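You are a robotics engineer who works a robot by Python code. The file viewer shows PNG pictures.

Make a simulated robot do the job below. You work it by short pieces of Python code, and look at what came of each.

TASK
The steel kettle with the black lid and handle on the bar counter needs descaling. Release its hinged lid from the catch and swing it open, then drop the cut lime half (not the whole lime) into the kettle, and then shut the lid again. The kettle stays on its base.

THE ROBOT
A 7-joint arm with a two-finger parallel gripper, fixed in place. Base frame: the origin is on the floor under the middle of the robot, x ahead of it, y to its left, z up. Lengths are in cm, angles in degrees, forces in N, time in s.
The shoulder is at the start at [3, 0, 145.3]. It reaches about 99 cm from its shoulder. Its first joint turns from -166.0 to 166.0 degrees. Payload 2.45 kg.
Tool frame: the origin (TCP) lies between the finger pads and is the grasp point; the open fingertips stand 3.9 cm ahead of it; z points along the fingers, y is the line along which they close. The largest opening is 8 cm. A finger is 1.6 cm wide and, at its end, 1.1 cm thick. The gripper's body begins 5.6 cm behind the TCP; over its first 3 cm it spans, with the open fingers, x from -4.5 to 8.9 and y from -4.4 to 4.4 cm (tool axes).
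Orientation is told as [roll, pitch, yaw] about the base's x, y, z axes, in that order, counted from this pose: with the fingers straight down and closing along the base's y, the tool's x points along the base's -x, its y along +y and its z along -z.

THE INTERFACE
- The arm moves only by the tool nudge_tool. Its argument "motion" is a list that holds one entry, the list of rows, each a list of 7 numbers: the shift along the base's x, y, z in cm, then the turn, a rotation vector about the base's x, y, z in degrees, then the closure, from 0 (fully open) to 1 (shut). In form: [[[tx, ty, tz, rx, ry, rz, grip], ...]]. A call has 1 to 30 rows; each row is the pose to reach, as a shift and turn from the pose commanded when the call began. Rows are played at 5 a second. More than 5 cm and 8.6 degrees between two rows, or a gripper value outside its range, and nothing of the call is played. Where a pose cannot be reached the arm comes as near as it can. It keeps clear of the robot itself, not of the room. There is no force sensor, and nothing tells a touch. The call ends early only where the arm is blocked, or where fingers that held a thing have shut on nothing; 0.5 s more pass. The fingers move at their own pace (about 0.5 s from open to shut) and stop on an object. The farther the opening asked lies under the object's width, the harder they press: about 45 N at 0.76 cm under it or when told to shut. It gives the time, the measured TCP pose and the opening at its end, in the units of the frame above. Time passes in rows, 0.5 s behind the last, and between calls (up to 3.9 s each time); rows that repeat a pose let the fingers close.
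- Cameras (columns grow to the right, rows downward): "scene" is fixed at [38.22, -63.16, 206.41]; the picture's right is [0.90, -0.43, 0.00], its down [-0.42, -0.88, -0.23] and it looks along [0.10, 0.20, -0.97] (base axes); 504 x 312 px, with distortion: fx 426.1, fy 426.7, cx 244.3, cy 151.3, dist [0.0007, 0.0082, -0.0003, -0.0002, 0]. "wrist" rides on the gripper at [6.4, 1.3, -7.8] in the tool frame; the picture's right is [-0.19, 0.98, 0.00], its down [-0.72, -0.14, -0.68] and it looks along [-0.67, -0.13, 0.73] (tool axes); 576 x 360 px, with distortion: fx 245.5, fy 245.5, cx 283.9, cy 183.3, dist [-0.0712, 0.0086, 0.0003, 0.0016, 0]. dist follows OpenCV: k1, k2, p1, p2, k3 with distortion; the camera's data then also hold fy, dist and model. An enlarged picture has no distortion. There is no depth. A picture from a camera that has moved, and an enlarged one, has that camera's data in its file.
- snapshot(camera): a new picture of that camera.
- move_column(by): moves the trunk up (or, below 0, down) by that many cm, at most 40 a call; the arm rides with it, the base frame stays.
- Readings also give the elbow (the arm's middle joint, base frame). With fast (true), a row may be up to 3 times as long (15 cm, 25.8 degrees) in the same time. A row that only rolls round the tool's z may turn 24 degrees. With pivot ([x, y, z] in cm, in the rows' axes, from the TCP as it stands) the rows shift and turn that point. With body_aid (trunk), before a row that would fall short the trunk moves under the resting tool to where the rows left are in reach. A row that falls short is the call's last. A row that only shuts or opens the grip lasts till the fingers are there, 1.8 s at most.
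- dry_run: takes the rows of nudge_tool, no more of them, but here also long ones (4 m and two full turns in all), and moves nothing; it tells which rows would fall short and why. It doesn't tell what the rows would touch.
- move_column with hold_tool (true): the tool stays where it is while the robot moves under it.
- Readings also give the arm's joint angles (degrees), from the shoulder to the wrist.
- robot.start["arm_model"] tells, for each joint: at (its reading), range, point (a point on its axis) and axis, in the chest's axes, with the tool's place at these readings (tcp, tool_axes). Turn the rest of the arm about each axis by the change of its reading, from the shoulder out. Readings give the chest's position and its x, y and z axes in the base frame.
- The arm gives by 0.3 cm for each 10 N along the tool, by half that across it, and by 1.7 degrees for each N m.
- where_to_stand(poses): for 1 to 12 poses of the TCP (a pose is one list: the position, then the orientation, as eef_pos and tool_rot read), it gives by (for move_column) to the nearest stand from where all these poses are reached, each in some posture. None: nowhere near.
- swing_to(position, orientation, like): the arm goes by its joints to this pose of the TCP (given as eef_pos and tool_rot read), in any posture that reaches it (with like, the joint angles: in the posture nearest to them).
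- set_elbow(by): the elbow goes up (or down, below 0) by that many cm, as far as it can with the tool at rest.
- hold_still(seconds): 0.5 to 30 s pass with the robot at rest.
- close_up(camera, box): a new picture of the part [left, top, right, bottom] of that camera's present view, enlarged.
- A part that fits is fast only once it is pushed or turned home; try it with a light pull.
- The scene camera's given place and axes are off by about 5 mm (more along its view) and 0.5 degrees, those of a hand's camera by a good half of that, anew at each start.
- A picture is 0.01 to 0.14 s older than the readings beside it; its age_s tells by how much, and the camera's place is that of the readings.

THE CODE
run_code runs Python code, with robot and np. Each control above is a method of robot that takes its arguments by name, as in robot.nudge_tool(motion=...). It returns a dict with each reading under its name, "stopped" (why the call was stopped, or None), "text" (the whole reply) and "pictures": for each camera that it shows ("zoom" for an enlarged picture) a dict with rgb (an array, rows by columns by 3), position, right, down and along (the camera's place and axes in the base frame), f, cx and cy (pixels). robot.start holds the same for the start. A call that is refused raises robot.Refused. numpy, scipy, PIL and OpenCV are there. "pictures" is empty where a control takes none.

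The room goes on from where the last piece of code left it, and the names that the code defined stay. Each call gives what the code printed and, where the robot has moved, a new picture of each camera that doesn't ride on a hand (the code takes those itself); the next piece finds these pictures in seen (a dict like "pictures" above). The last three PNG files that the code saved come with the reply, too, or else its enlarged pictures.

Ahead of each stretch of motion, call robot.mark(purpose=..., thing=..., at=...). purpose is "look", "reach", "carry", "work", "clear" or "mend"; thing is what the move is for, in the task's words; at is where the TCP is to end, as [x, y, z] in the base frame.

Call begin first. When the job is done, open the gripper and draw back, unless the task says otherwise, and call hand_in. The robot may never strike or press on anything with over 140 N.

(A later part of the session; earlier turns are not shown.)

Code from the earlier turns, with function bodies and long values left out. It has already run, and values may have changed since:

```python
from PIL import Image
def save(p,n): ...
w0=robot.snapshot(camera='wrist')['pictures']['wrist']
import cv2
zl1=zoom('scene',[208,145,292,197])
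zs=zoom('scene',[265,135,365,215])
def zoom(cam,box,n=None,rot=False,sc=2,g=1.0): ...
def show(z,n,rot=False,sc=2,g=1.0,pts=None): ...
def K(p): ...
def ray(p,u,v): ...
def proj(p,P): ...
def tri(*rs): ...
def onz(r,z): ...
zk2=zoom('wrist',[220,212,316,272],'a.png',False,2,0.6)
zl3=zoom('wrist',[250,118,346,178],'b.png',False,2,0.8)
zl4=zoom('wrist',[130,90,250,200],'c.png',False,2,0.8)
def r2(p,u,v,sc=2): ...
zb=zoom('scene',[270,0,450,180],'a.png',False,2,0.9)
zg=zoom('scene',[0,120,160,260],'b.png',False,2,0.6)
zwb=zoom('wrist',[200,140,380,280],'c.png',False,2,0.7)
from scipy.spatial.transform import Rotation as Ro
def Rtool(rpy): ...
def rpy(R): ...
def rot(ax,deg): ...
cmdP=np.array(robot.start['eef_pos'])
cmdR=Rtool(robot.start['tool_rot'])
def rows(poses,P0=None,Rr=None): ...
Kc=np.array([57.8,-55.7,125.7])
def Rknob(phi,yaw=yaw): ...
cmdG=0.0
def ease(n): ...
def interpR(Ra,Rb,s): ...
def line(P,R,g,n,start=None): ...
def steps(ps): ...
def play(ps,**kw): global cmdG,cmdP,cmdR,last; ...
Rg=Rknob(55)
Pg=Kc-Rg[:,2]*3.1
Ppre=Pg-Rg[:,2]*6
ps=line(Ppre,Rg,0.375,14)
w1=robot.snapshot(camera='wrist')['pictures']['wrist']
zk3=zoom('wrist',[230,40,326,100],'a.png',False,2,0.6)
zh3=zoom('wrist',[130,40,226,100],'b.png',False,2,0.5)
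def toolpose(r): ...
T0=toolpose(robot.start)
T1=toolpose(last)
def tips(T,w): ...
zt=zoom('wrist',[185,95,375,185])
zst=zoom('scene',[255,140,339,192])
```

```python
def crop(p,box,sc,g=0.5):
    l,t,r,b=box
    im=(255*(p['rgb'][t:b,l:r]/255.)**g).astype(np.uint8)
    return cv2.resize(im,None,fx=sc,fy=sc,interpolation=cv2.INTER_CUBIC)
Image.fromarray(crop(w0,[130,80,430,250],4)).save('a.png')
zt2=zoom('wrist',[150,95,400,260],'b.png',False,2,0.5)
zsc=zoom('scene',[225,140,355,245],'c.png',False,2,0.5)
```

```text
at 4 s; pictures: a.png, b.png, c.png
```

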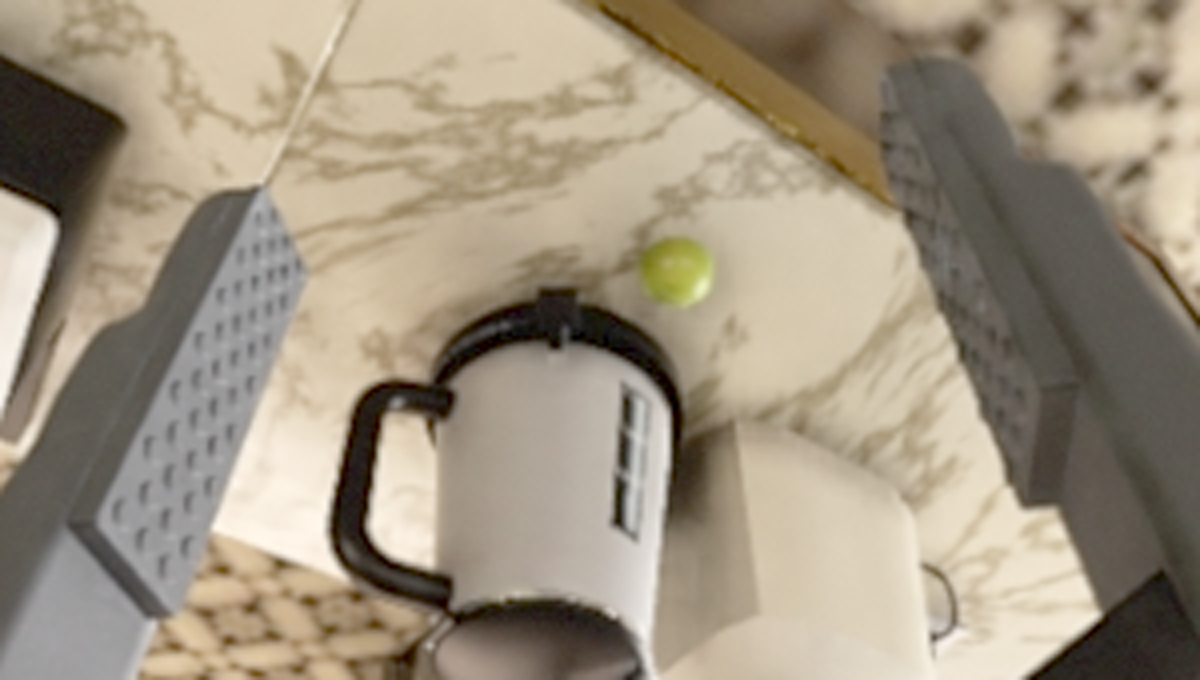

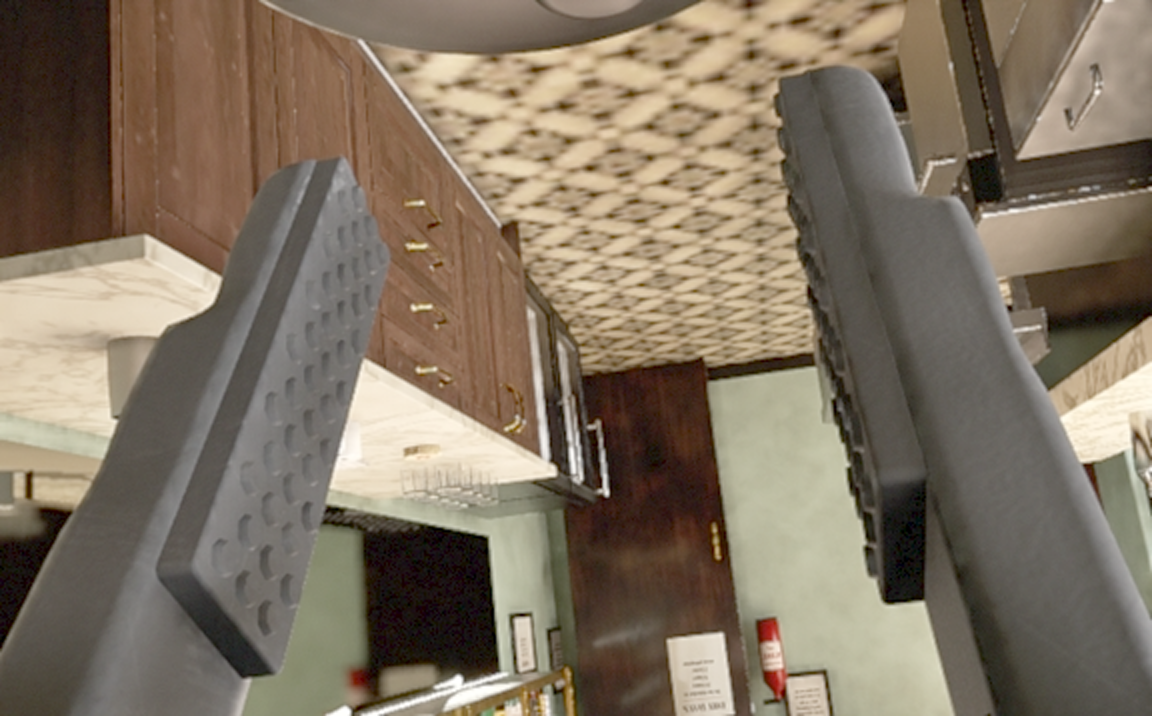

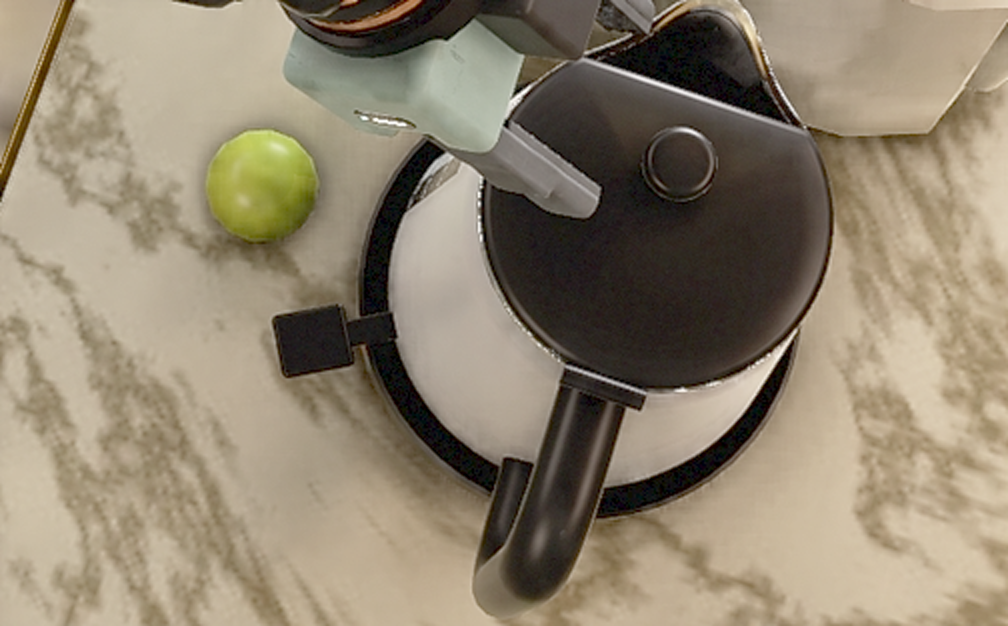

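```python
from scipy.optimize import least_squares
def ob(p,u,v,sc=2,off=(0,0)):
    u=(u+.5)/sc-.5+off[0]; v=(v+.5)/sc-.5+off[1]
    o,dd=ray(p,u,v); C=np.array([p['right'],p['down'],p['along']]).T
    cam=0 if abs(o[2]-206.41)<.01 else 1
    return cam,o,C,np.linalg.solve(C,dd)
def corr(o_,x):
    cam,o,C,dc=o_; c=x[6*cam:6*cam+6]
    dd=C@Ro.from_rotvec(np.radians(c[3:])).apply(dc)
    return o+C@c[:3],dd/np.linalg.norm(dd)
W={'knob':[ob(zs,540,252),ob(zst,774,329),ob(zk2,597,553),ob(zk3,598,596)],
 'hn':[ob(zs,385,533),ob(zk2,283,256),ob(zh3,470,320)],
 'hf':[ob(zs,491,565),ob(zk2,209,336),ob(zh3,702,578)],
 'cn':[ob(zs,410,115),ob(zk2,853,380)],
 'cf':[ob(zs,708,212),ob(zk3,1040,528)],
 'sw':[ob(zs,58,485),ob(zl3,236,468)],
 'swr':[ob(zs,164,467),ob(zl3,232,596)],
 'lime':[ob(zl1,248,157,1),ob(zl3,587,358)],
 'm1':[ob(zl1,345,35,1),ob(zl3,762,535)],
 'm2':[ob(zl1,135,210,1),ob(zl3,545,130)],
 'bl':[ob(zb,325,413),ob(zwb,727,475)]}
o0=(130,80)
# (obs, toolpose, width, side y, side x, tip/rear)
F=[(ob(zl4,627,246),T0,8,-1,1,0),(ob(zl4,699,388),T0,8,-1,-1,0),(ob(w0,885,68,4,o0),T0,8,1,1,0),
   (ob(w0,97,522,4,o0),T0,8,-1,1,1),(ob(w0,175,615,4,o0),T0,8,-1,-1,1),(ob(w0,1043,388,4,o0),T0,8,1,1,1),(ob(w0,1026,506,4,o0),T0,8,1,-1,1),
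   (ob(zt,212,300),T1,4.87,-1,1,0),(ob(zt,279,438),T1,4.87,-1,-1,0),(ob(zt,830,188),T1,4.87,1,1,0),
   (ob(zt2,190,568),T1,4.87,-1,1,1),(ob(zt2,278,675),T1,4.87,-1,-1,1),(ob(zt2,880,484),T1,4.87,1,1,1),(ob(zt2,884,603),T1,4.87,1,-1,1),
   (ob(zst,615,380),T1,4.87,-1,-1,0),(ob(zst,710,68),T1,4.87,1,-1,0),(ob(zst,428,241),T1,4.87,-1,-1,1),(ob(zg,489,452),T0,8,-1,-1,0)]
def fit():
    global X,names
    names=list(W)
    def res(x):
        r=list(x[0:3]/[.5,.5,.9])+list(x[3:6]/.5)+list(x[6:9]/[.3,.3,.5])+list(x[9:12]/.3)
        a,b,zr,e,zt_=x[12:17]
        r+=[(a-.7)/.15,(b-.8)/.1,(zr+1.5)/2,(e-.05)/.08,(zt_-3.9)/.07]
        def add(o_,P,s):
            o,dd=corr(o_,x); q=P-o; L=np.linalg.norm(q)
            r.extend(np.cross(q,dd)/np.hypot(s,0.0008*L))
        for i,n in enumerate(names):
            for o_ in W[n]: add(o_,x[17+3*i:20+3*i],0.2 if n in('m1','m2','lime') else 0.06)
        for o_,T,w,sy,sx,k in F: add(o_,T[0]+T[1]@np.array([sx*(b if k else a),sy*(w/2+e),zr if k else zt_]),0.04)
        return np.array(r)
    x0=np.r_[np.zeros(12),.7,.8,-1.5,.05,3.9,np.concatenate([tri(*[corr(o_,np.zeros(12)) for o_ in W[n]])[0] for n in names])]
    s=least_squares(res,x0,loss='soft_l1'); X=s.x
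    sd=np.sqrt(np.diag(np.linalg.inv(s.jac.T@s.jac)))
    print('cost',s.cost,'scene',X[:6].round(2),'wrist',X[6:12].round(2),'pad',X[12:17].round(2))
    out={}
    for i,n in enumerate(names): out[n]=X[17+3*i:20+3*i]; print(n,out[n].round(2),sd[17+3*i:20+3*i].round(2),tri(*[corr(o_,X) for o_ in W[n]])[1])
    return out
Q=fit()
Hm=(Q['hn']+Q['hf'])/2
for v in (Q['knob']-Hm,Q['hf']-Q['hn'],Q['cf']-Q['cn']): print(v.round(2),np.linalg.norm(v[:2]),np.degrees(np.arctan2(v[1],v[0])))
print(Hm,'knob in tool',T1[1].T@(Q['knob']-T1[0]))
```

```text
cost 173.80574234093098 scene [-0.28 -0.1  -1.32 -0.18  0.13  0.79] wrist [ 0.72 -0.27  0.24 -0.26 -0.28  0.03] pad [ 0.71  0.77 -2.42  0.13  3.87]
knob [ 57.97 -55.71 125.9 ] [0.11 0.1  0.17] [0.04, 0.08, 0.05, 0.11]
hn [ 51.64 -60.04 123.14] [0.09 0.12 0.17] [0.06, 0.06, 0.01]
hf [ 53.59 -62.01 123.23] [0.09 0.11 0.17] [0.01, 0.02, 0.03]
cn [ 57.29 -50.78 123.24] [0.15 0.1  0.22] [0.03, 0.03]
cf [ 62.96 -56.48 123.42] [0.14 0.12 0.18] [0.04, 0.04]
sw [ 46.14 -53.75 105.65] [0.19 0.14 0.37] [0.03, 0.03]
swr [ 49.32 -54.65 105.72] [0.19 0.14 0.36] [0.02, 0.02]
lime [ 47.44 -46.6  101.95] [0.31 0.2  0.62] [0.01, 0.01]
m1 [ 53.61 -43.54 101.07] [0.34 0.21 0.61] [0.02, 0.02]
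m2 [ 42.19 -46.52 101.44] [0.29 0.21 0.68] [0.1, 0.1]
bl [ 62.83 -44.42 117.52] [0.2  0.13 0.26] [0.09, 0.09]
[5.35 5.31 2.72] 7.537276280469755 44.78967687571343
[ 1.95 -1.97  0.1 ] 2.7717070509786037 -45.25298977609084
[ 5.67 -5.7   0.18] 8.044223667705824 -45.15361919551609
[ 52.61755193 -61.02106052 123.18477864] knob in tool [-0.2675532   0.15793798  9.0480574 ]
at 4 s; pictures: none, as the robot has not moved
```

```python
a,b,zr,e,zt_=X[12:17]
for o_,T,w,sy,sx,k in F:
    P=T[0]+T[1]@np.array([sx*(b if k else a),sy*(w/2+e),zr if k else zt_])
    o,dd=corr(o_,X); q=o+dd*((P-o)@dd)
    print(o_[0],w,sy,sx,k,(T[1].T@(q-P)).round(2))
for p,T in ((w0,T0),(zl4,T0),(w1,T1),(zt,T1),(zt2,T1),(zk3,T1)):
    print((T[1].T@(p['position']-T[0])).round(2),(T[1].T@p['along']).round(3),(T[1].T@p['right']).round(3))
```

```text
1 8 -1 1 0 [0.19 0.03 0.11]
1 8 -1 -1 0 [0.14 0.04 0.1 ]
1 8 1 1 0 [ 0.21 -0.09  0.12]
1 8 -1 1 1 [0.22 0.17 0.4 ]
1 8 -1 -1 1 [0.28 0.1  0.46]
1 8 1 1 1 [ 0.31 -0.1   0.34]
1 8 1 -1 1 [ 0.35 -0.07  0.46]
1 4.87 -1 1 0 [-0.34 -0.19 -0.26]
1 4.87 -1 -1 0 [-0.39 -0.11 -0.3 ]
1 4.87 1 1 0 [-0.38  0.02 -0.2 ]
1 4.87 -1 1 1 [-0.24 -0.02 -0.3 ]
1 4.87 -1 -1 1 [-0.22  0.01 -0.31]
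1 4.87 1 1 1 [-0.26  0.02 -0.32]
1 4.87 1 -1 1 [-0.19  0.02 -0.29]
0 4.87 -1 -1 0 [ 0.    0.04 -0.01]
0 4.87 1 -1 0 [-0.02  0.09 -0.02]
0 4.87 -1 -1 1 [ 0.01  0.03 -0.01]
0 8 -1 -1 0 [-0.02 -0.03  0.01]
[ 6.57  1.15 -7.91] [-0.668 -0.132  0.732] [-0.194  0.981 -0.   ]
[ 6.57  1.15 -7.91] [-0.668 -0.132  0.732] [-0.194  0.981 -0.   ]
[ 6.27  1.17 -7.87] [-0.668 -0.132  0.733] [-0.194  0.981 -0.   ]
[ 6.27  1.17 -7.87] [-0.668 -0.132  0.733] [-0.194  0.981 -0.   ]
[ 6.27  1.17 -7.87] [-0.668 -0.132  0.733] [-0.194  0.981 -0.   ]
[ 6.27  1.17 -7.87] [-0.668 -0.132  0.733] [-0.194  0.981 -0.   ]
at 4 s; pictures: none, as the robot has not moved
```

```python
CT=np.array([[-0.194,0.981,0],[-0.718,-0.142,-0.681],[-0.668,-0.132,0.732]]).T
def camtool(p):
    C=np.array([p['right'],p['down'],p['along']]).T
    R=Ro.from_matrix(C@np.linalg.inv(CT)).as_matrix()
    return p['position']-R@np.array([6.4,1.3,-7.8]),R
T0c,T1c=camtool(w0),camtool(w1); print(T0c[0],T1c[0])
F=[(o_,T0c if w==8 else T1c,w,sy,sx,k) for o_,T,w,sy,sx,k in F]
def fit(verb=True):
    global X,names,FG
    names=list(W); ws=sorted({f[2] for f in F if f[2]!=8}); n0=17+3*len(ws)
    def fpt(x,w,sy,sx,k):
        a,b,zr,e,zt_=x[12:17]
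        dx,dw,dz=(0,0,0) if w==8 else x[17+3*ws.index(w):20+3*ws.index(w)]
        return np.array([sx*(b if k else a)+dx,sy*((w+dw)/2+e),(zr if k else zt_)+dz])
    def res(x):
        r=list(x[0:3]/[.5,.5,.9])+list(x[3:6]/.5)+list(x[6:9]/[.3,.3,.5])+list(x[9:12]/.3)
        a,b,zr,e,zt_=x[12:17]
        r+=[(a-.7)/.15,(b-.8)/.1,(zr+1.5)/2,(e-.05)/.08,(zt_-3.9)/.07]
        for i in range(len(ws)): r+=list(x[17+3*i:20+3*i]/[.03,.1,3])
        def add(o_,P,s):
            o,dd=corr(o_,x); q=P-o; L=np.linalg.norm(q)
            r.extend(np.cross(q,dd)/np.hypot(s,0.0008*L))
        for i,n in enumerate(names):
            for o_ in W[n]: add(o_,x[n0+3*i:n0+3+3*i],0.2 if n in('m1','m2','lime') else 0.08)
        for o_,T,w,sy,sx,k in F: add(o_,T[0]+T[1]@fpt(x,w,sy,sx,k),0.04 if o_[0] else 0.1)
        return np.array(r)
    x0=np.r_[np.zeros(12),.7,.8,-1.5,.05,3.9,np.zeros(3*len(ws)),np.concatenate([tri(*[corr(o_,np.zeros(12)) for o_ in W[n]])[0] for n in names])]
    s=least_squares(res,x0,loss='soft_l1'); X=s.x
    sd=np.sqrt(np.diag(np.linalg.inv(s.jac.T@s.jac)))
    print('cost',s.cost,'scene',X[:6].round(2),'wrist',X[6:12].round(2),'pad',X[12:17].round(2))
    for i,w in enumerate(ws): print('w',w,X[17+3*i:20+3*i].round(2),sd[17+3*i:20+3*i].round(2))
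    out={}
    for i,n in enumerate(names): out[n]=X[n0+3*i:n0+3+3*i]; print(n,out[n].round(2),sd[n0+3*i:n0+3+3*i].round(2),tri(*[corr(o_,X) for o_ in W[n]])[1])
    if verb:
      for o_,T,w,sy,sx,k in F:
        P=T[0]+T[1]@fpt(X,w,sy,sx,k); o,dd=corr(o_,X); q=o+dd*((P-o)@dd); print(o_[0],w,sy,sx,k,(T[1].T@(q-P)).round(2))
    return out
Q=fit()
Hm=(Q['hn']+Q['hf'])/2
for v in (Q['knob']-Hm,Q['hf']-Q['hn'],Q['cf']-Q['cn']): print(v.round(2),np.linalg.norm(v[:2]),np.degrees(np.arctan2(v[1],v[0])))
print(Hm,'knob in tool',T1c[1].T@(Q['knob']-T1c[0]))
```

```text
[ 18.05201446 -45.13734027 145.55121041] [ 53.96395545 -52.16541519 133.28033658]
cost 6.98879442532316 scene [-0.23  0.05 -1.06 -0.02 -0.13  0.3 ] wrist [ 0.5  -0.04 -0.03 -0.11  0.15  0.08] pad [ 0.74  0.73 -2.08  0.12  3.9 ]
w 4.87 [ 0.01  0.   -0.97] [0.03 0.05 0.04]
knob [ 57.63 -55.44 126.28] [0.11 0.1  0.14] [0.02, 0.05, 0.02, 0.08]
hn [ 51.41 -59.78 123.49] [0.09 0.12 0.14] [0.04, 0.04, 0.01]
hf [ 53.36 -61.72 123.59] [0.09 0.12 0.14] [0.04, 0.03, 0.03]
cn [ 56.92 -50.54 123.69] [0.16 0.11 0.21] [0.01, 0.01]
cf [ 62.57 -56.15 123.82] [0.14 0.13 0.17] [0.01, 0.01]
sw [ 45.9  -53.47 106.1 ] [0.19 0.14 0.36] [0.01, 0.01]
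swr [ 49.07 -54.34 106.17] [0.19 0.14 0.35] [0.03, 0.03]
lime [ 47.12 -46.34 102.5 ] [0.3  0.2  0.61] [0.03, 0.03]
m1 [ 53.21 -43.26 101.7 ] [0.33 0.21 0.6 ] [0.05, 0.05]
m2 [ 41.92 -46.29 101.97] [0.28 0.2  0.66] [0.05, 0.05]
bl [ 62.35 -44.15 118.07] [0.21 0.14 0.26] [0.1, 0.1]
1 8 -1 1 0 [-0.02 -0.01 -0.01]
1 8 -1 -1 0 [-0.02  0.   -0.01]
1 8 1 1 0 [ 0.   -0.01  0.  ]
1 8 -1 1 1 [-0.01  0.   -0.  ]
1 8 -1 -1 1 [ 0.01 -0.    0.  ]
1 8 1 1 1 [ 0.    0.01 -0.  ]
1 8 1 -1 1 [0.02 0.01 0.02]
1 4.87 -1 1 0 [ 0.01 -0.03 -0.01]
1 4.87 -1 -1 0 [0.03 0.02 0.03]
1 4.87 1 1 0 [0.   0.01 0.  ]
1 4.87 -1 1 1 [ 0.02 -0.02  0.  ]
1 4.87 -1 -1 1 [-0.02  0.02 -0.01]
1 4.87 1 1 1 [-0.01 -0.01 -0.01]
1 4.87 1 -1 1 [ 0.   -0.01  0.  ]
0 4.87 -1 -1 0 [-0.03  0.01  0.01]
0 4.87 1 -1 0 [ 0.    0.02 -0.01]
0 4.87 -1 -1 1 [ 0.02  0.02 -0.02]
0 8 -1 -1 0 [-0.05 -0.01  0.02]
[5.24 5.31 2.74] 7.462965389170238 45.36826828964565
[ 1.95 -1.94  0.09] 2.746791723374121 -44.82964444525995
[ 5.65 -5.61  0.13] 7.960882214242196 -44.83503473354574
[ 52.38385671 -60.74682835 123.539497  ] knob in tool [-0.0123273   0.23284557  8.54409078]
at 4 s; pictures: none, as the robot has not moved
```

```python
off=cmdP-T1c[0]
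yaw=45.2; d=np.array([np.cos(np.radians(yaw)),np.sin(np.radians(yaw)),0]); ax=np.cross(d,[0,0,1.])
Kc=Q['knob']+off-[0,0,0.46]; H=Hm+off
Rg=Rknob(55,yaw+0.2); Pg=Kc-Rg[:,2]*1.85
robot.mark(purpose='reach',thing='kettle lid',at=Pg.round(1).tolist())
play(line(Pg,Rg,1-3.5/8,7))
w2=robot.snapshot(camera='wrist')['pictures']['wrist']; show(w2,'a.png',False,2,0.6); T2c=camtool(w2); r2_=last
zt3=zoom('wrist',[150,95,400,260],'b.png',False,2,0.5)
zs3=zoom('scene',[275,140,359,192],'c.png',False,2,0.5)
```

```text
time_s: 5.7
eef_pos: [56.86, -54.8, 127.26]
tool_rot: [0.1, -34.8, -44.6]
width: 3.53
joint angles: [41.6, 53.4, -6.5, 79.3, 21.7, 13.4, -19.0]
elbow: [28.76, -23.63, 166.2]
joints allow a turn about the tool's z of: [220.0, -220.0]
trunk travel left (down, up): [-48.2, 5.8]
chest position: [0.04, -0.02, 145.3]
chest axes: [[1.0, -0.0014, -0.0007], [0.0014, 1.0, 0.0001], [0.0007, -0.0001, 1.0]]
cmd [ 56.98 -54.57 127.21] [ -0.  -35.  -44.6] err [-0.12 -0.23  0.05] [0.2  0.08 0.06]
at 6 s; pictures: scene, a.png, b.png, c.png
```

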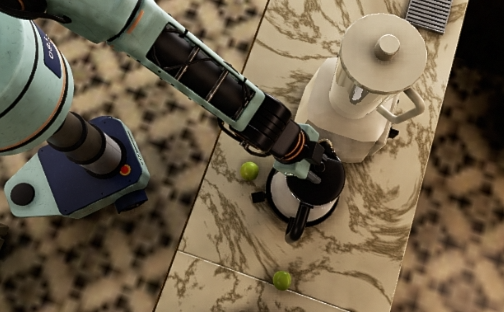

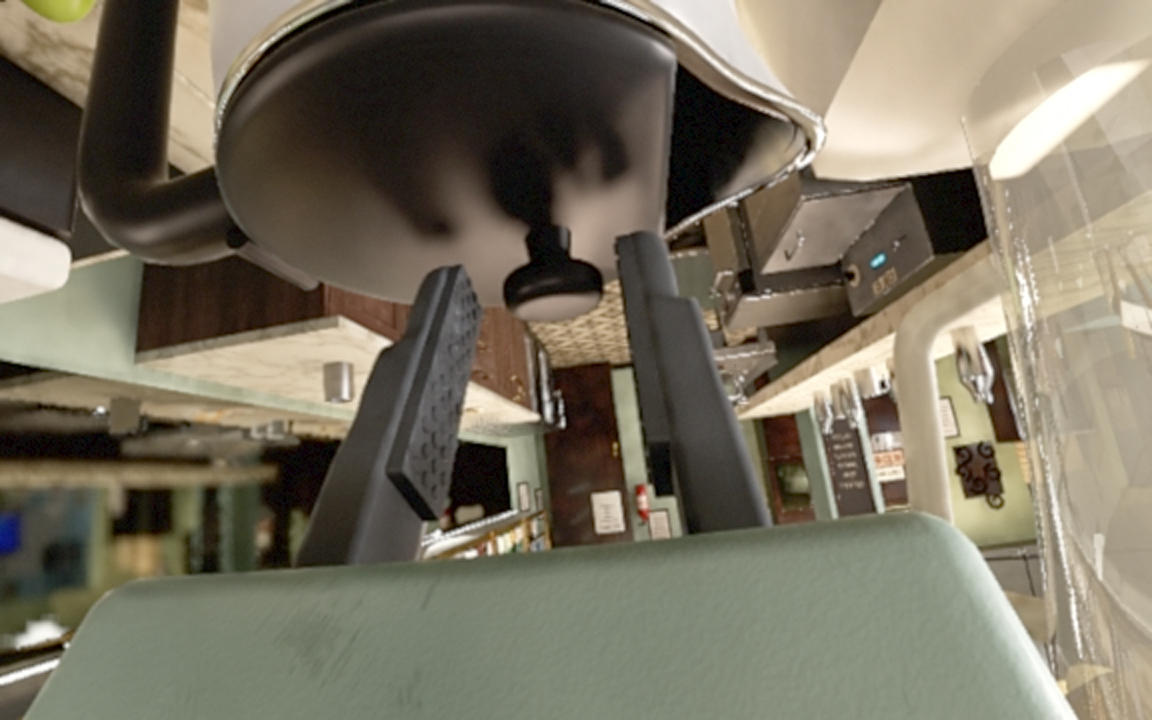

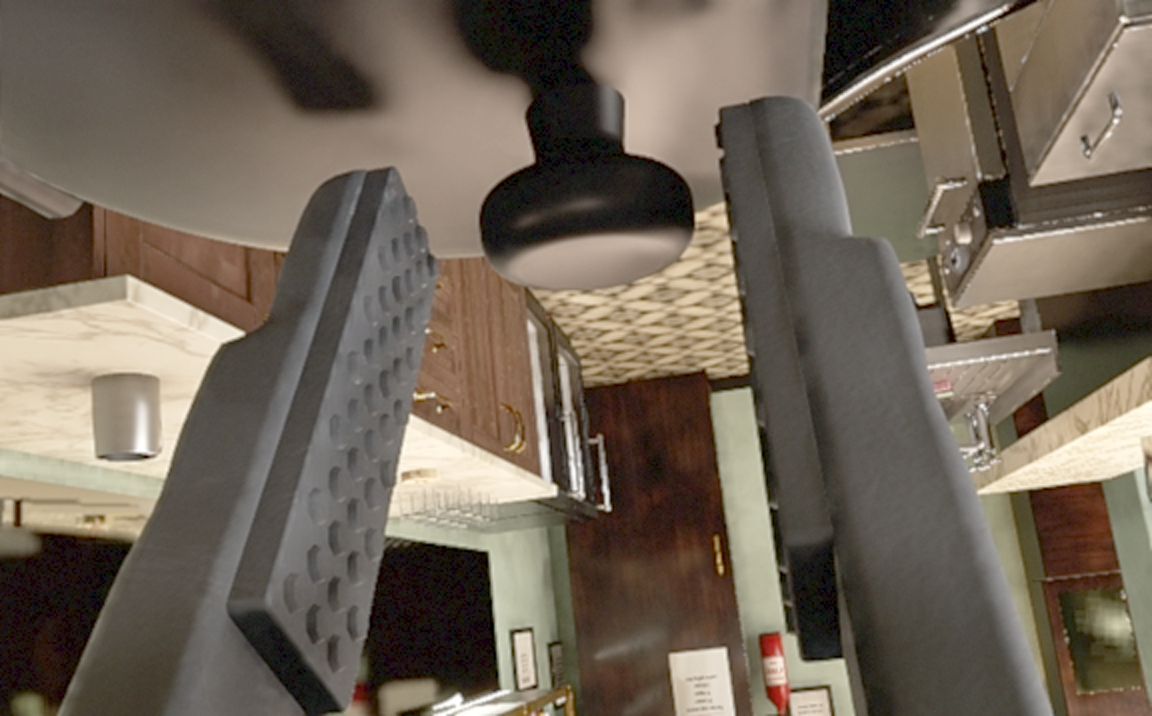

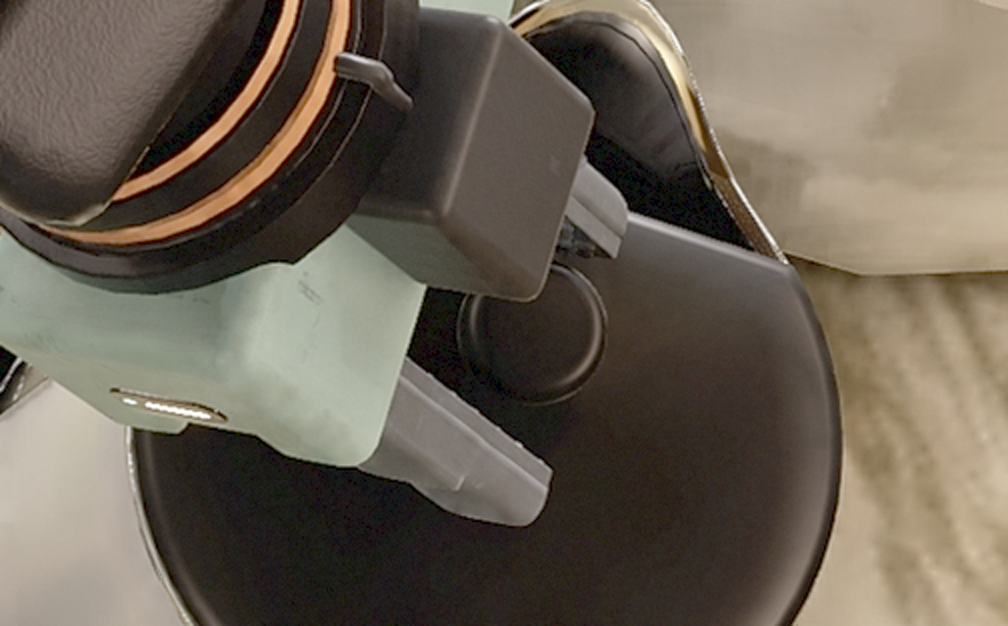

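```python
F+=[(ob(zt3,394,166),T2c,3.5,-1,1,0),(ob(zt3,438,270),T2c,3.5,-1,-1,0),(ob(zt3,720,109),T2c,3.5,1,1,0),
    (ob(zt3,265,603),T2c,3.5,-1,1,1),(ob(zt3,349,711),T2c,3.5,-1,-1,1),(ob(zt3,787,540),T2c,3.5,1,1,1),(ob(zt3,802,660),T2c,3.5,1,-1,1),
    (ob(zs3,553,470),T2c,3.5,-1,-1,0),(ob(zs3,615,258),T2c,3.5,1,-1,0)]
W['knob'].append(ob(zt3,594,259)); W['hn'].append(ob(w2,237,238)); W['hf'].append(ob(w2,308,281)); W['cn'].append(ob(w2,675,42))
Q=fit(False); Hm=(Q['hn']+Q['hf'])/2
print('cap in tool',T2c[1].T@(Q['knob']-[0,0,.46]-T2c[0]),'hinge in tool',T2c[1].T@(Hm-T2c[0]), Q['knob']-Hm)
print(T2c[0],cmdP,rpy(T2c[1]))
for v in (Q['knob']-Hm,Q['hf']-Q['hn'],Q['cf']-Q['cn']): print(v.round(2),np.linalg.norm(v[:2]),np.degrees(np.arctan2(v[1],v[0])))
# direct: cap centre ray in tool frame
o,dd=corr(ob(zt3,587,222),X); o=T2c[1].T@(o-T2c[0]); dd=T2c[1].T@dd
print(o+dd*(-o[0]/dd[0]))
```

```text
cost 10.60249836944959 scene [-0.23  0.1  -1.08  0.04 -0.12  0.28] wrist [ 0.48 -0.05 -0.   -0.11  0.23  0.08] pad [ 0.75  0.74 -2.06  0.11  3.89]
w 3.5 [-0.   -0.01 -1.38] [0.03 0.05 0.04]
w 4.87 [ 0.02  0.01 -0.97] [0.03 0.05 0.04]
knob [ 57.68 -55.4  126.25] [0.09 0.09 0.1 ] [0.03, 0.06, 0.04, 0.08, 0.08]
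hn [ 51.43 -59.75 123.51] [0.07 0.1  0.11] [0.04, 0.07, 0.02, 0.03]
hf [ 53.38 -61.68 123.59] [0.07 0.1  0.11] [0.04, 0.02, 0.03, 0.02]
cn [ 57.01 -50.45 123.49] [0.13 0.09 0.19] [0.04, 0.09, 0.1]
cf [ 62.57 -56.13 123.83] [0.13 0.11 0.16] [0.01, 0.01]
sw [ 45.94 -53.42 106.04] [0.18 0.12 0.32] [0.01, 0.01]
swr [ 49.11 -54.29 106.11] [0.18 0.12 0.32] [0.03, 0.03]
lime [ 47.17 -46.28 102.44] [0.29 0.18 0.58] [0.03, 0.03]
m1 [ 53.26 -43.19 101.63] [0.32 0.19 0.57] [0.05, 0.05]
m2 [ 41.95 -46.23 101.91] [0.27 0.19 0.63] [0.05, 0.05]
bl [ 62.4  -44.09 118.02] [0.19 0.13 0.23] [0.1, 0.1]
cap in tool [-0.01321084  0.17372859  1.9057295 ] hinge in tool [ 1.27338372 -7.3183082   3.71088418] [5.27133727 5.31519325 2.69746474]
[ 56.76934677 -54.75192863 127.3440916 ] [ 56.97822207 -54.57349953 127.21383945] [  0.19459932 -34.80045604 -44.67290018]
[5.27 5.32 2.7 ] 7.485871750075447 45.23735333836962
[ 1.95 -1.93  0.08] 2.7442477624420487 -44.73414260206966
[ 5.56 -5.68  0.34] 7.952671971231345 -45.59869020405911
[-8.88178420e-16  2.20310796e-01  1.87135360e+00]
at 6 s; pictures: none, as the robot has not moved
```

```python
off=cmdP-T2c[0]; H=Hm+off; Kc=Q['knob']-[0,0,.46]+off
Pg=cmdP+cmdR@np.array([0,0.19,0.52]); Rg=cmdR.copy()
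gK=1-1.6/8
ps=line(Pg,Rg,1-2.8/8,3)+[(Pg,Rg,gK)]
robot.mark(purpose='reach',thing='kettle lid',at=Pg.round(1).tolist())
play(ps)
w3=robot.snapshot(camera='wrist')['pictures']['wrist']; show(w3,'a.png',False,2,0.6)
zt4=zoom('wrist',[150,95,400,260],'b.png',False,2,0.5)
zsc4=zoom('scene',[225,140,355,245],'c.png',False,2,0.5)
```

```text
time_s: 7.6
eef_pos: [57.08, -54.86, 126.67]
tool_rot: [0.0, -34.8, -44.5]
width: 2.4
joint angles: [41.3, 54.3, -6.8, 78.4, 21.7, 13.5, -18.7]
elbow: [29.21, -23.88, 166.05]
joints allow a turn about the tool's z of: [220.0, -220.0]
trunk travel left (down, up): [-48.2, 5.8]
chest position: [0.0, -0.05, 145.3]
chest axes: [[1.0, -0.0002, -0.0003], [0.0002, 1.0, 0.0003], [0.0002, -0.0003, 1.0]]
cmd [ 57.32 -54.65 126.79] [ -0.  -35.  -44.6] err [-0.24 -0.21 -0.12] [0.14 0.14 0.1 ]
at 8 s; pictures: scene, a.png, b.png, c.png
```

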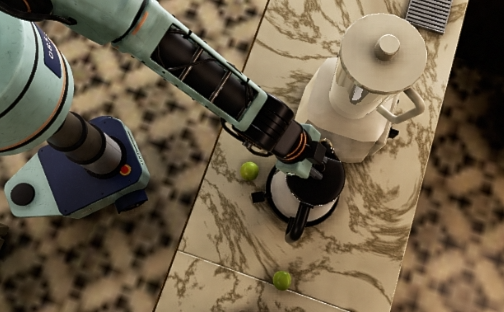

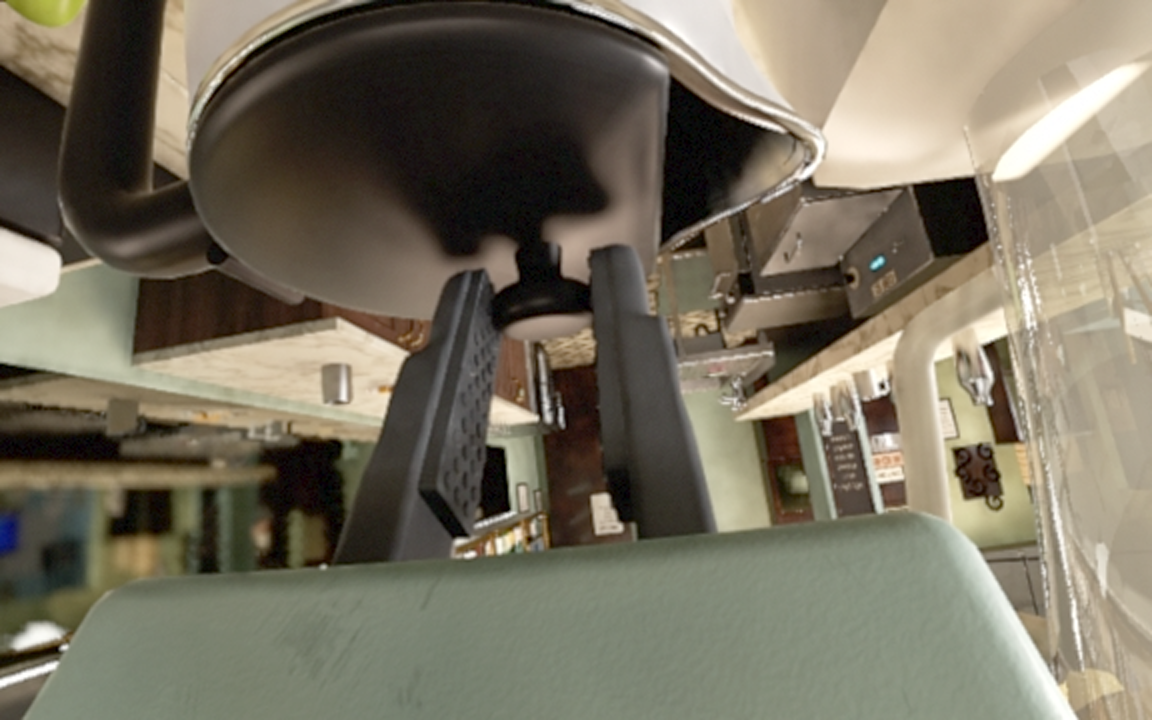

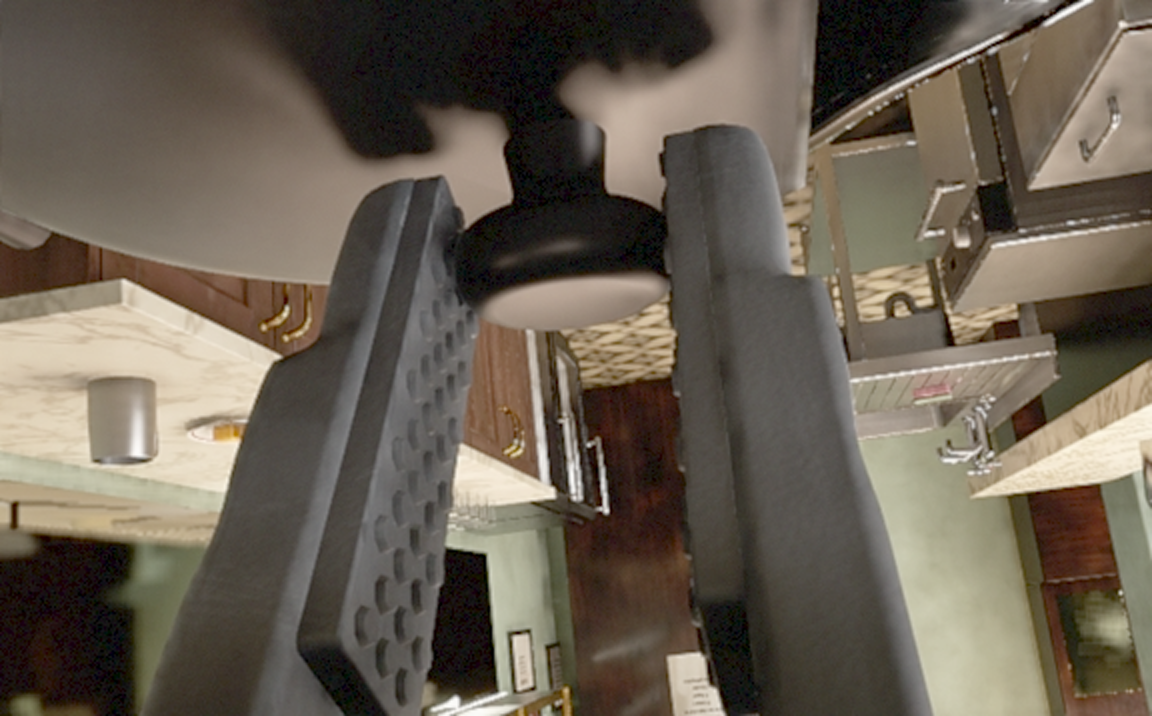

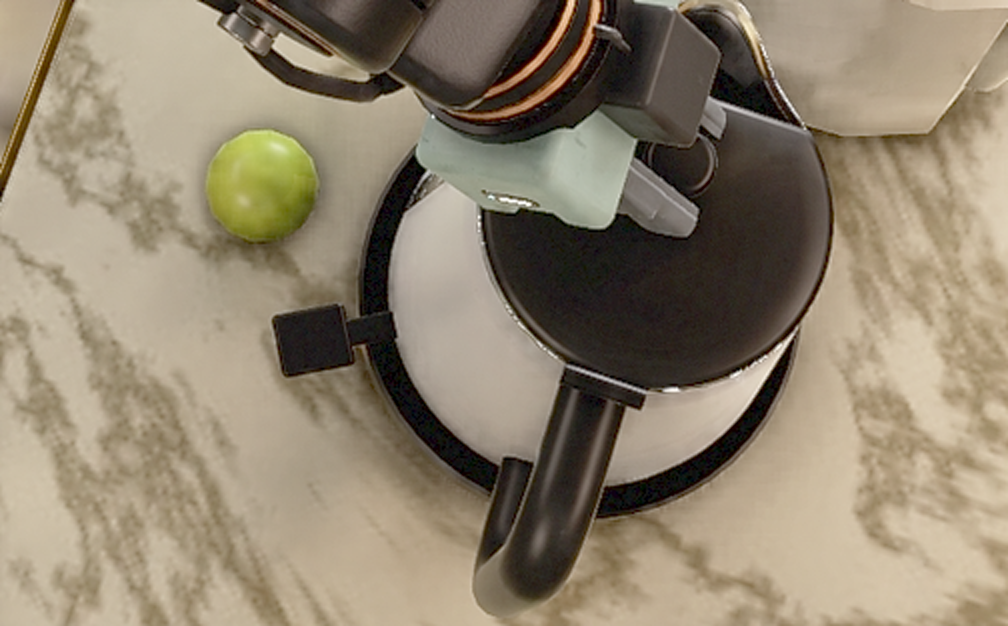

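```python
def lidpose(t,g=None): return (H+rot(ax,t)@(Pg-H),rot(ax,t)@Rg,gK if g is None else g)
robot.mark(purpose='work',thing='kettle lid',at=lidpose(12)[0].round(1).tolist())
play([lidpose(12*s) for s in ease(7)])
def look():
    global w,zsc_
    w=robot.snapshot(camera='wrist')['pictures']['wrist']; show(w,'a.png',True,2,0.6)
    zsc_=zoom('scene',[225,140,355,245],'c.png',False,2,0.5)
look()
```

```text
time_s: 9.5
eef_pos: [56.72, -55.3, 128.15]
tool_rot: [14.5, -34.2, -52.8]
width: 2.4
joint angles: [54.6, 53.6, 9.0, 78.2, 25.2, 15.7, -25.6]
elbow: [23.67, -28.23, 166.47]
joints allow a turn about the tool's z of: [230.0, -210.0]
trunk travel left (down, up): [-48.2, 5.8]
chest position: [0.01, -0.06, 145.3]
chest axes: [[1.0, -0.0001, -0.0004], [0.0001, 1.0, 0.0004], [0.0004, -0.0004, 1.0]]
cmd [ 56.72 -55.26 128.27] [ 14.6 -34.2 -52.9] err [ 0.   -0.04 -0.12] [-0.05  0.02  0.06]
at 10 s; pictures: scene, a.png, c.png
```

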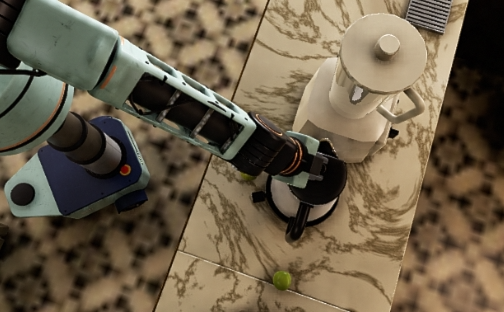

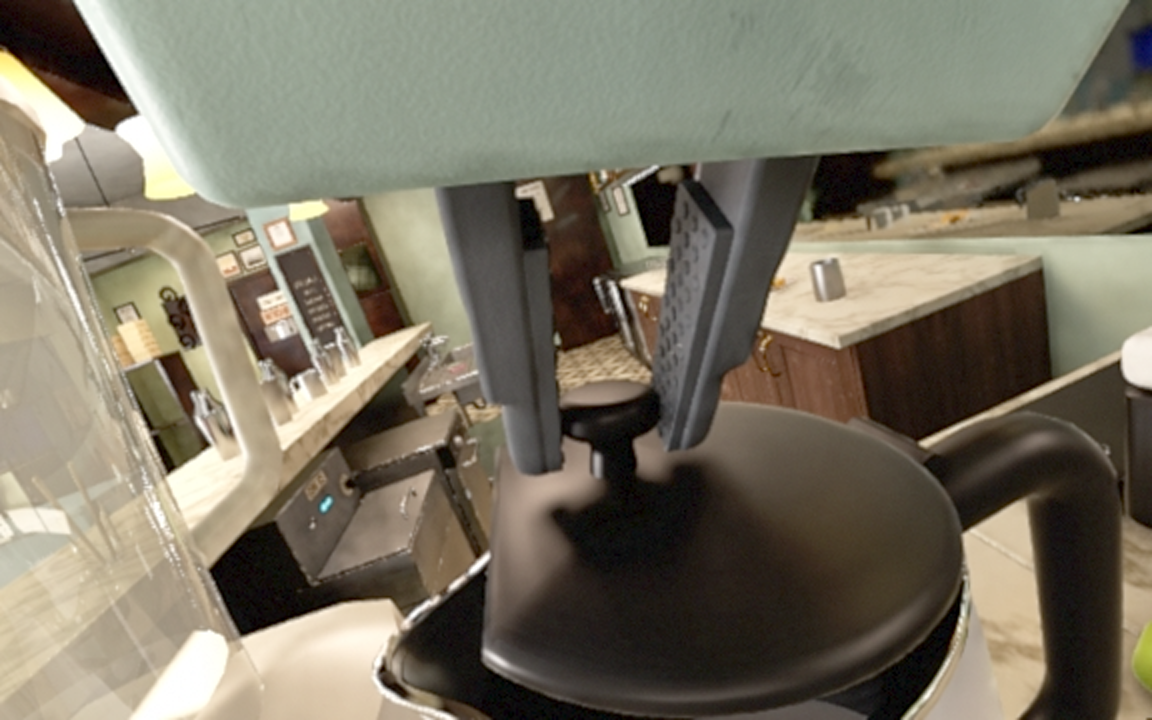

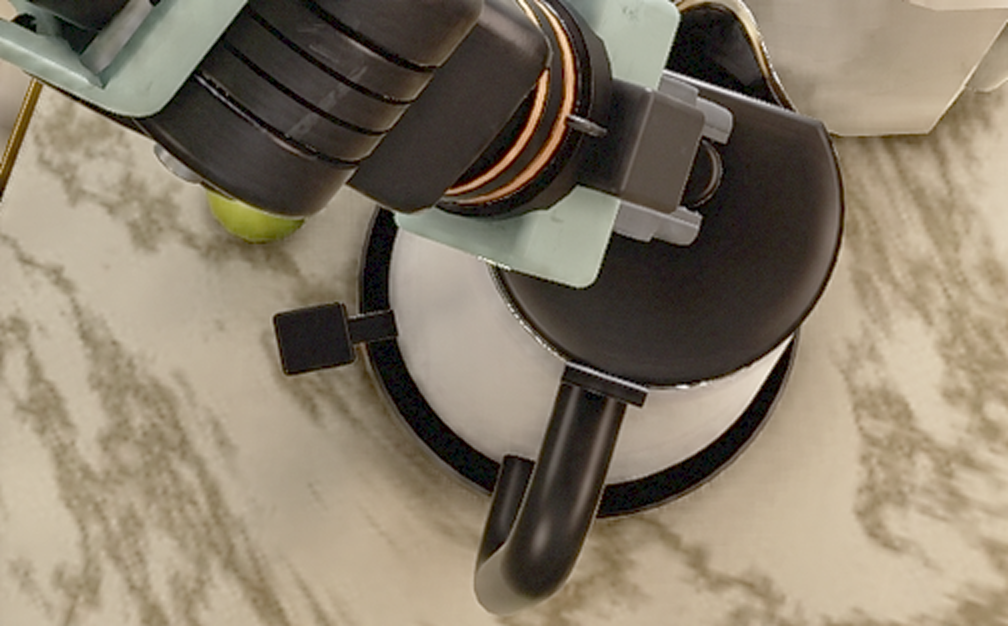

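```python
ps=[lidpose(12+66*s) for s in ease(18)]; print(steps(ps), robot.dry_run(motion=[rows(ps+[lidpose(t) for t in (85,92,100,107)])])['text'])
robot.mark(purpose='work',thing='kettle lid',at=lidpose(78)[0].round(1).tolist())
play(ps); look()
```

```text
(np.float64(0.7851771166591908), np.float64(5.477366255144037)) every row is in reach
time_s: 13.4
eef_pos: [50.74, -61.19, 131.41]
tool_rot: [80.3, -7.2, -79.0]
width: 2.4
joint angles: [87.9, 78.3, 47.4, 61.1, 46.4, 50.9, -36.8]
elbow: [7.37, -40.2, 150.98]
joints allow a turn about the tool's z of: [210.0, -180.0]
trunk travel left (down, up): [-48.2, 5.8]
chest position: [0.01, -0.03, 145.3]
chest axes: [[1.0, 0.0001, -0.0004], [-0.0001, 1.0, 0.0002], [0.0004, -0.0002, 1.0]]
cmd [ 50.82 -61.2  131.45] [ 80.2  -7.  -79.2] err [-0.08  0.01 -0.04] [-0.17 -0.1   0.19]
at 13 s; pictures: scene, a.png, c.png
```

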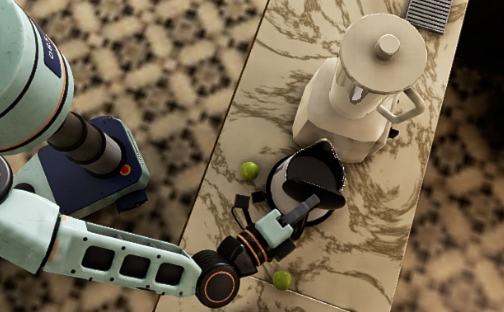

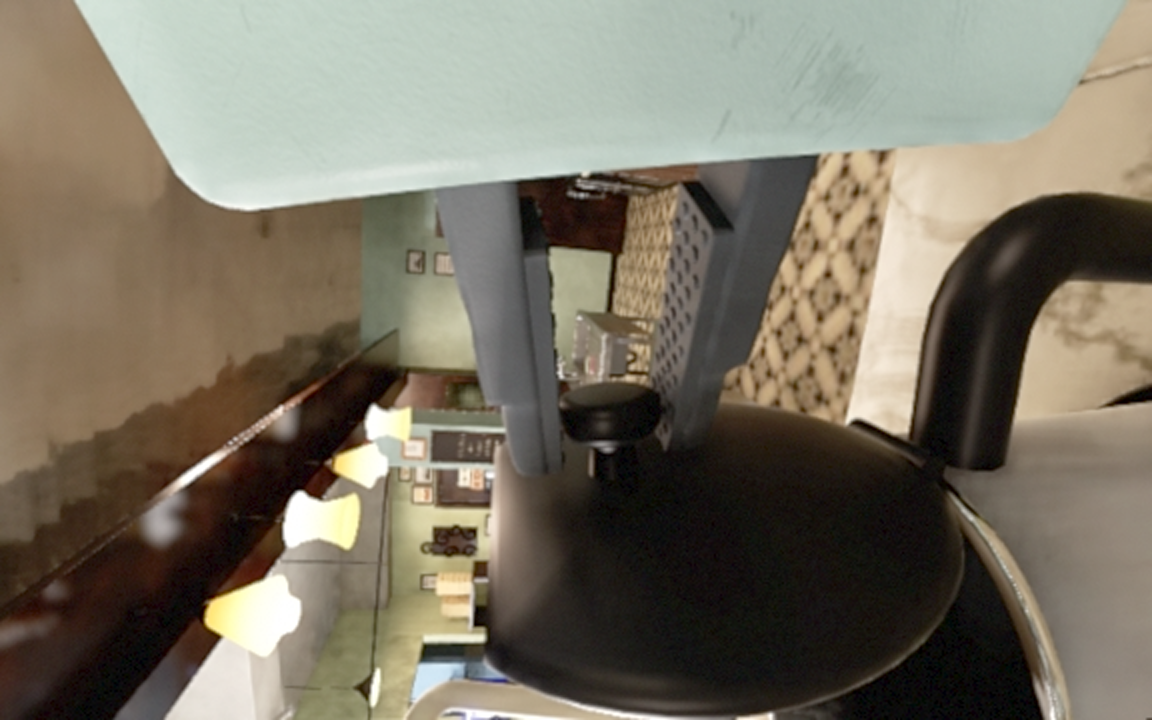

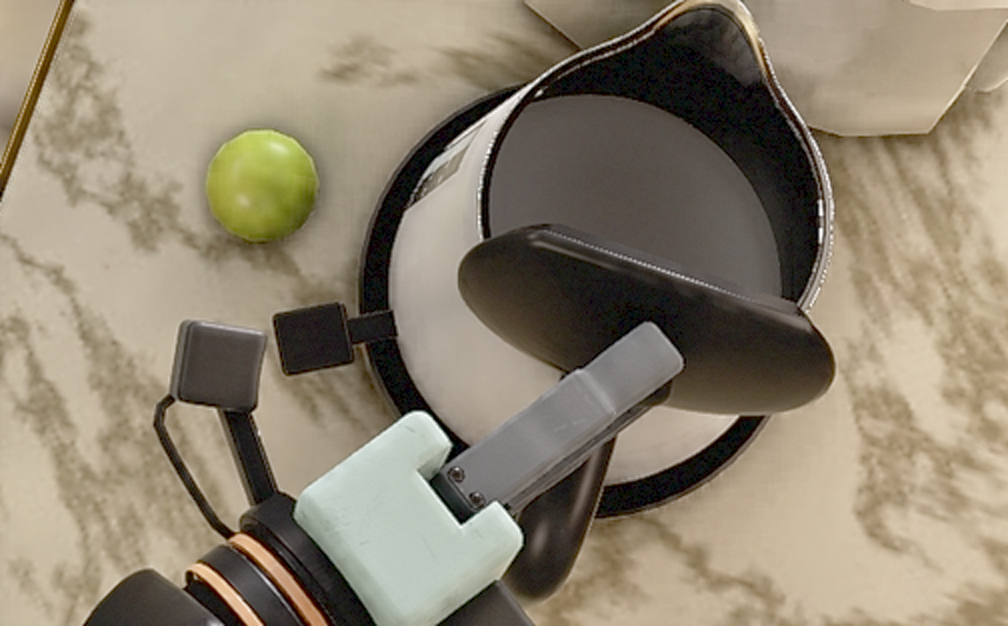

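```python
print('box corner',onz(ray(w0,162,111),101.5),onz(ray(w0,76,66),101.5))
z78=zsc_; w78=w
robot.mark(purpose='work',thing='kettle lid',at=lidpose(95)[0].round(1).tolist())
play([lidpose(78+17*s) for s in ease(7)]); look()
```

```text
box corner [ 31.13 -76.42 101.5 ] [ 17.48 -89.57 101.5 ]
time_s: 15.3
eef_pos: [49.2, -62.85, 130.97]
tool_rot: [94.4, 2.4, -79.6]
width: 2.37
joint angles: [88.9, 86.6, 51.5, 53.7, 51.1, 60.8, -32.8]
elbow: [6.84, -40.45, 145.25]
joints allow a turn about the tool's z of: [210.0, -180.0]
trunk travel left (down, up): [-48.2, 5.8]
chest position: [-0.0, 0.06, 145.3]
chest axes: [[1.0, 0.0, -0.0001], [0.0, 1.0, -0.0004], [0.0001, 0.0004, 1.0]]
cmd [ 49.22 -62.81 130.59] [ 94.2   2.7 -79.7] err [-0.02 -0.04  0.38] [-0.26 -0.24  0.1 ]
at 15 s; pictures: scene, a.png, c.png
```

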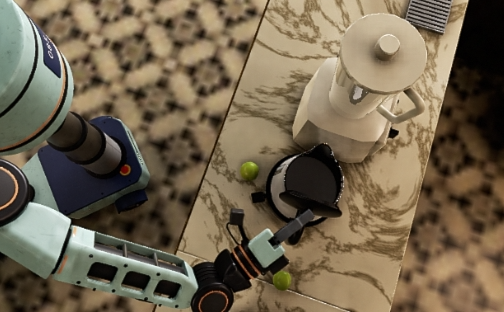

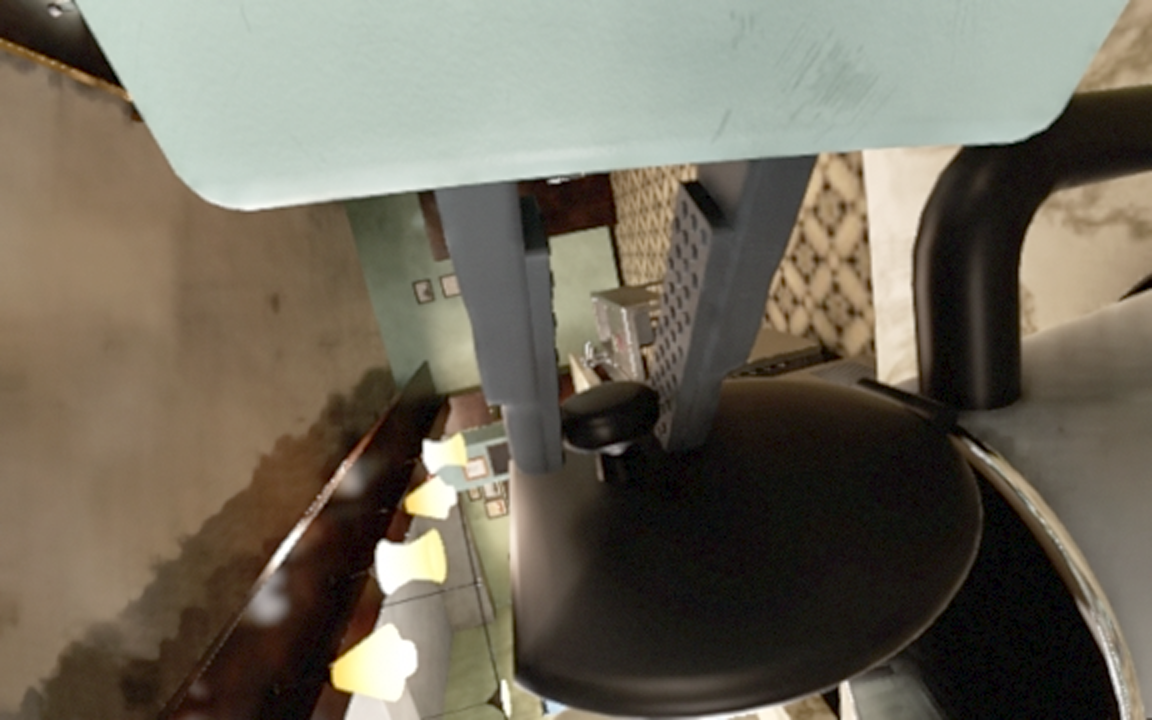

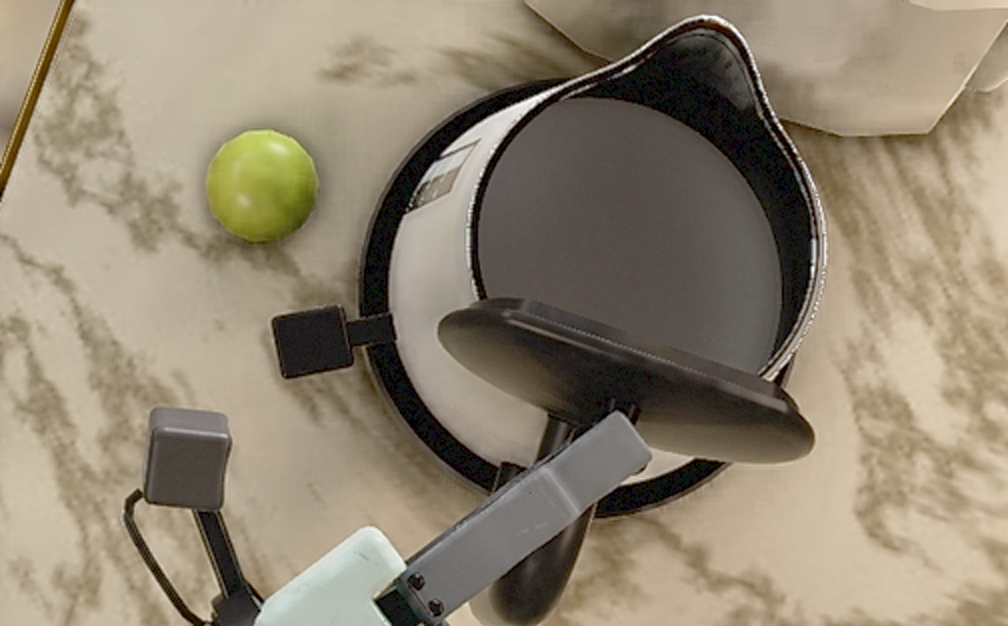

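```python
w95=w; z95=zsc_; T95=camtool(w95); print(T95[0],cmdP)
zh95=zoom('wrist',[70,120,166,180],'a.png',False,2,0.45)
# box height
o,dd=ray(w0,143,135)
for z in (110,114,118,122): print(z,onz((o,dd),z))
def cproj(p,P):
    cam,o,C,_=ob(p,0,0); c=X[6*cam:6*cam+6]
    q=Ro.from_rotvec(np.radians(c[3:])).inv().apply(np.linalg.solve(C,np.array(P)-o-C@c[:3]))
    return o+C@q
def onplane(r,P,n):
    o,dd=r; return o+dd*((P-o)@n)/(dd@n)
for nm,p,(u,v),pt in (('78 hf',w78,(860,428),'hf'),('95 hf',w95,(868,386),'hf'),('78 cn',w78,(486,655),'cn'),('95 cn',w95,(515,675),'cn'),('78 hn',w78,(932,465),'hn'),('95 hn',w95,(948,415),'hn'),('0 hn',w3,(1151-216,719-256),'hn'),('0 cn',w3,(1151-668,719-60),'cn'),('0 hf',w3,(1151-293,719-294),'hf')):
    P=onplane(corr(ob(p,1151-u,719-v),X),Q[pt],ax); print(nm,((P-Hm)@d).round(2),(P-Hm)[2].round(2))
```

```text
[ 49.01728675 -62.78493217 131.07264901] [ 49.21860814 -62.80981505 130.59171348]
110 [ 32.   -77.88 110.  ]
114 [ 30.12 -74.74 114.  ]
118 [ 28.24 -71.6  118.  ]
122 [ 26.36 -68.46 122.  ]
78 hf 0.17 -0.17
95 hf -1.06 -0.19
78 cn 2.29 10.11
95 cn -0.16 10.44
78 hn 0.11 -0.02
95 hn -1.08 -0.23
0 hn -0.11 0.09
0 cn 10.54 -0.03
0 hf -0.09 0.09
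at 15 s; pictures: a.png
```

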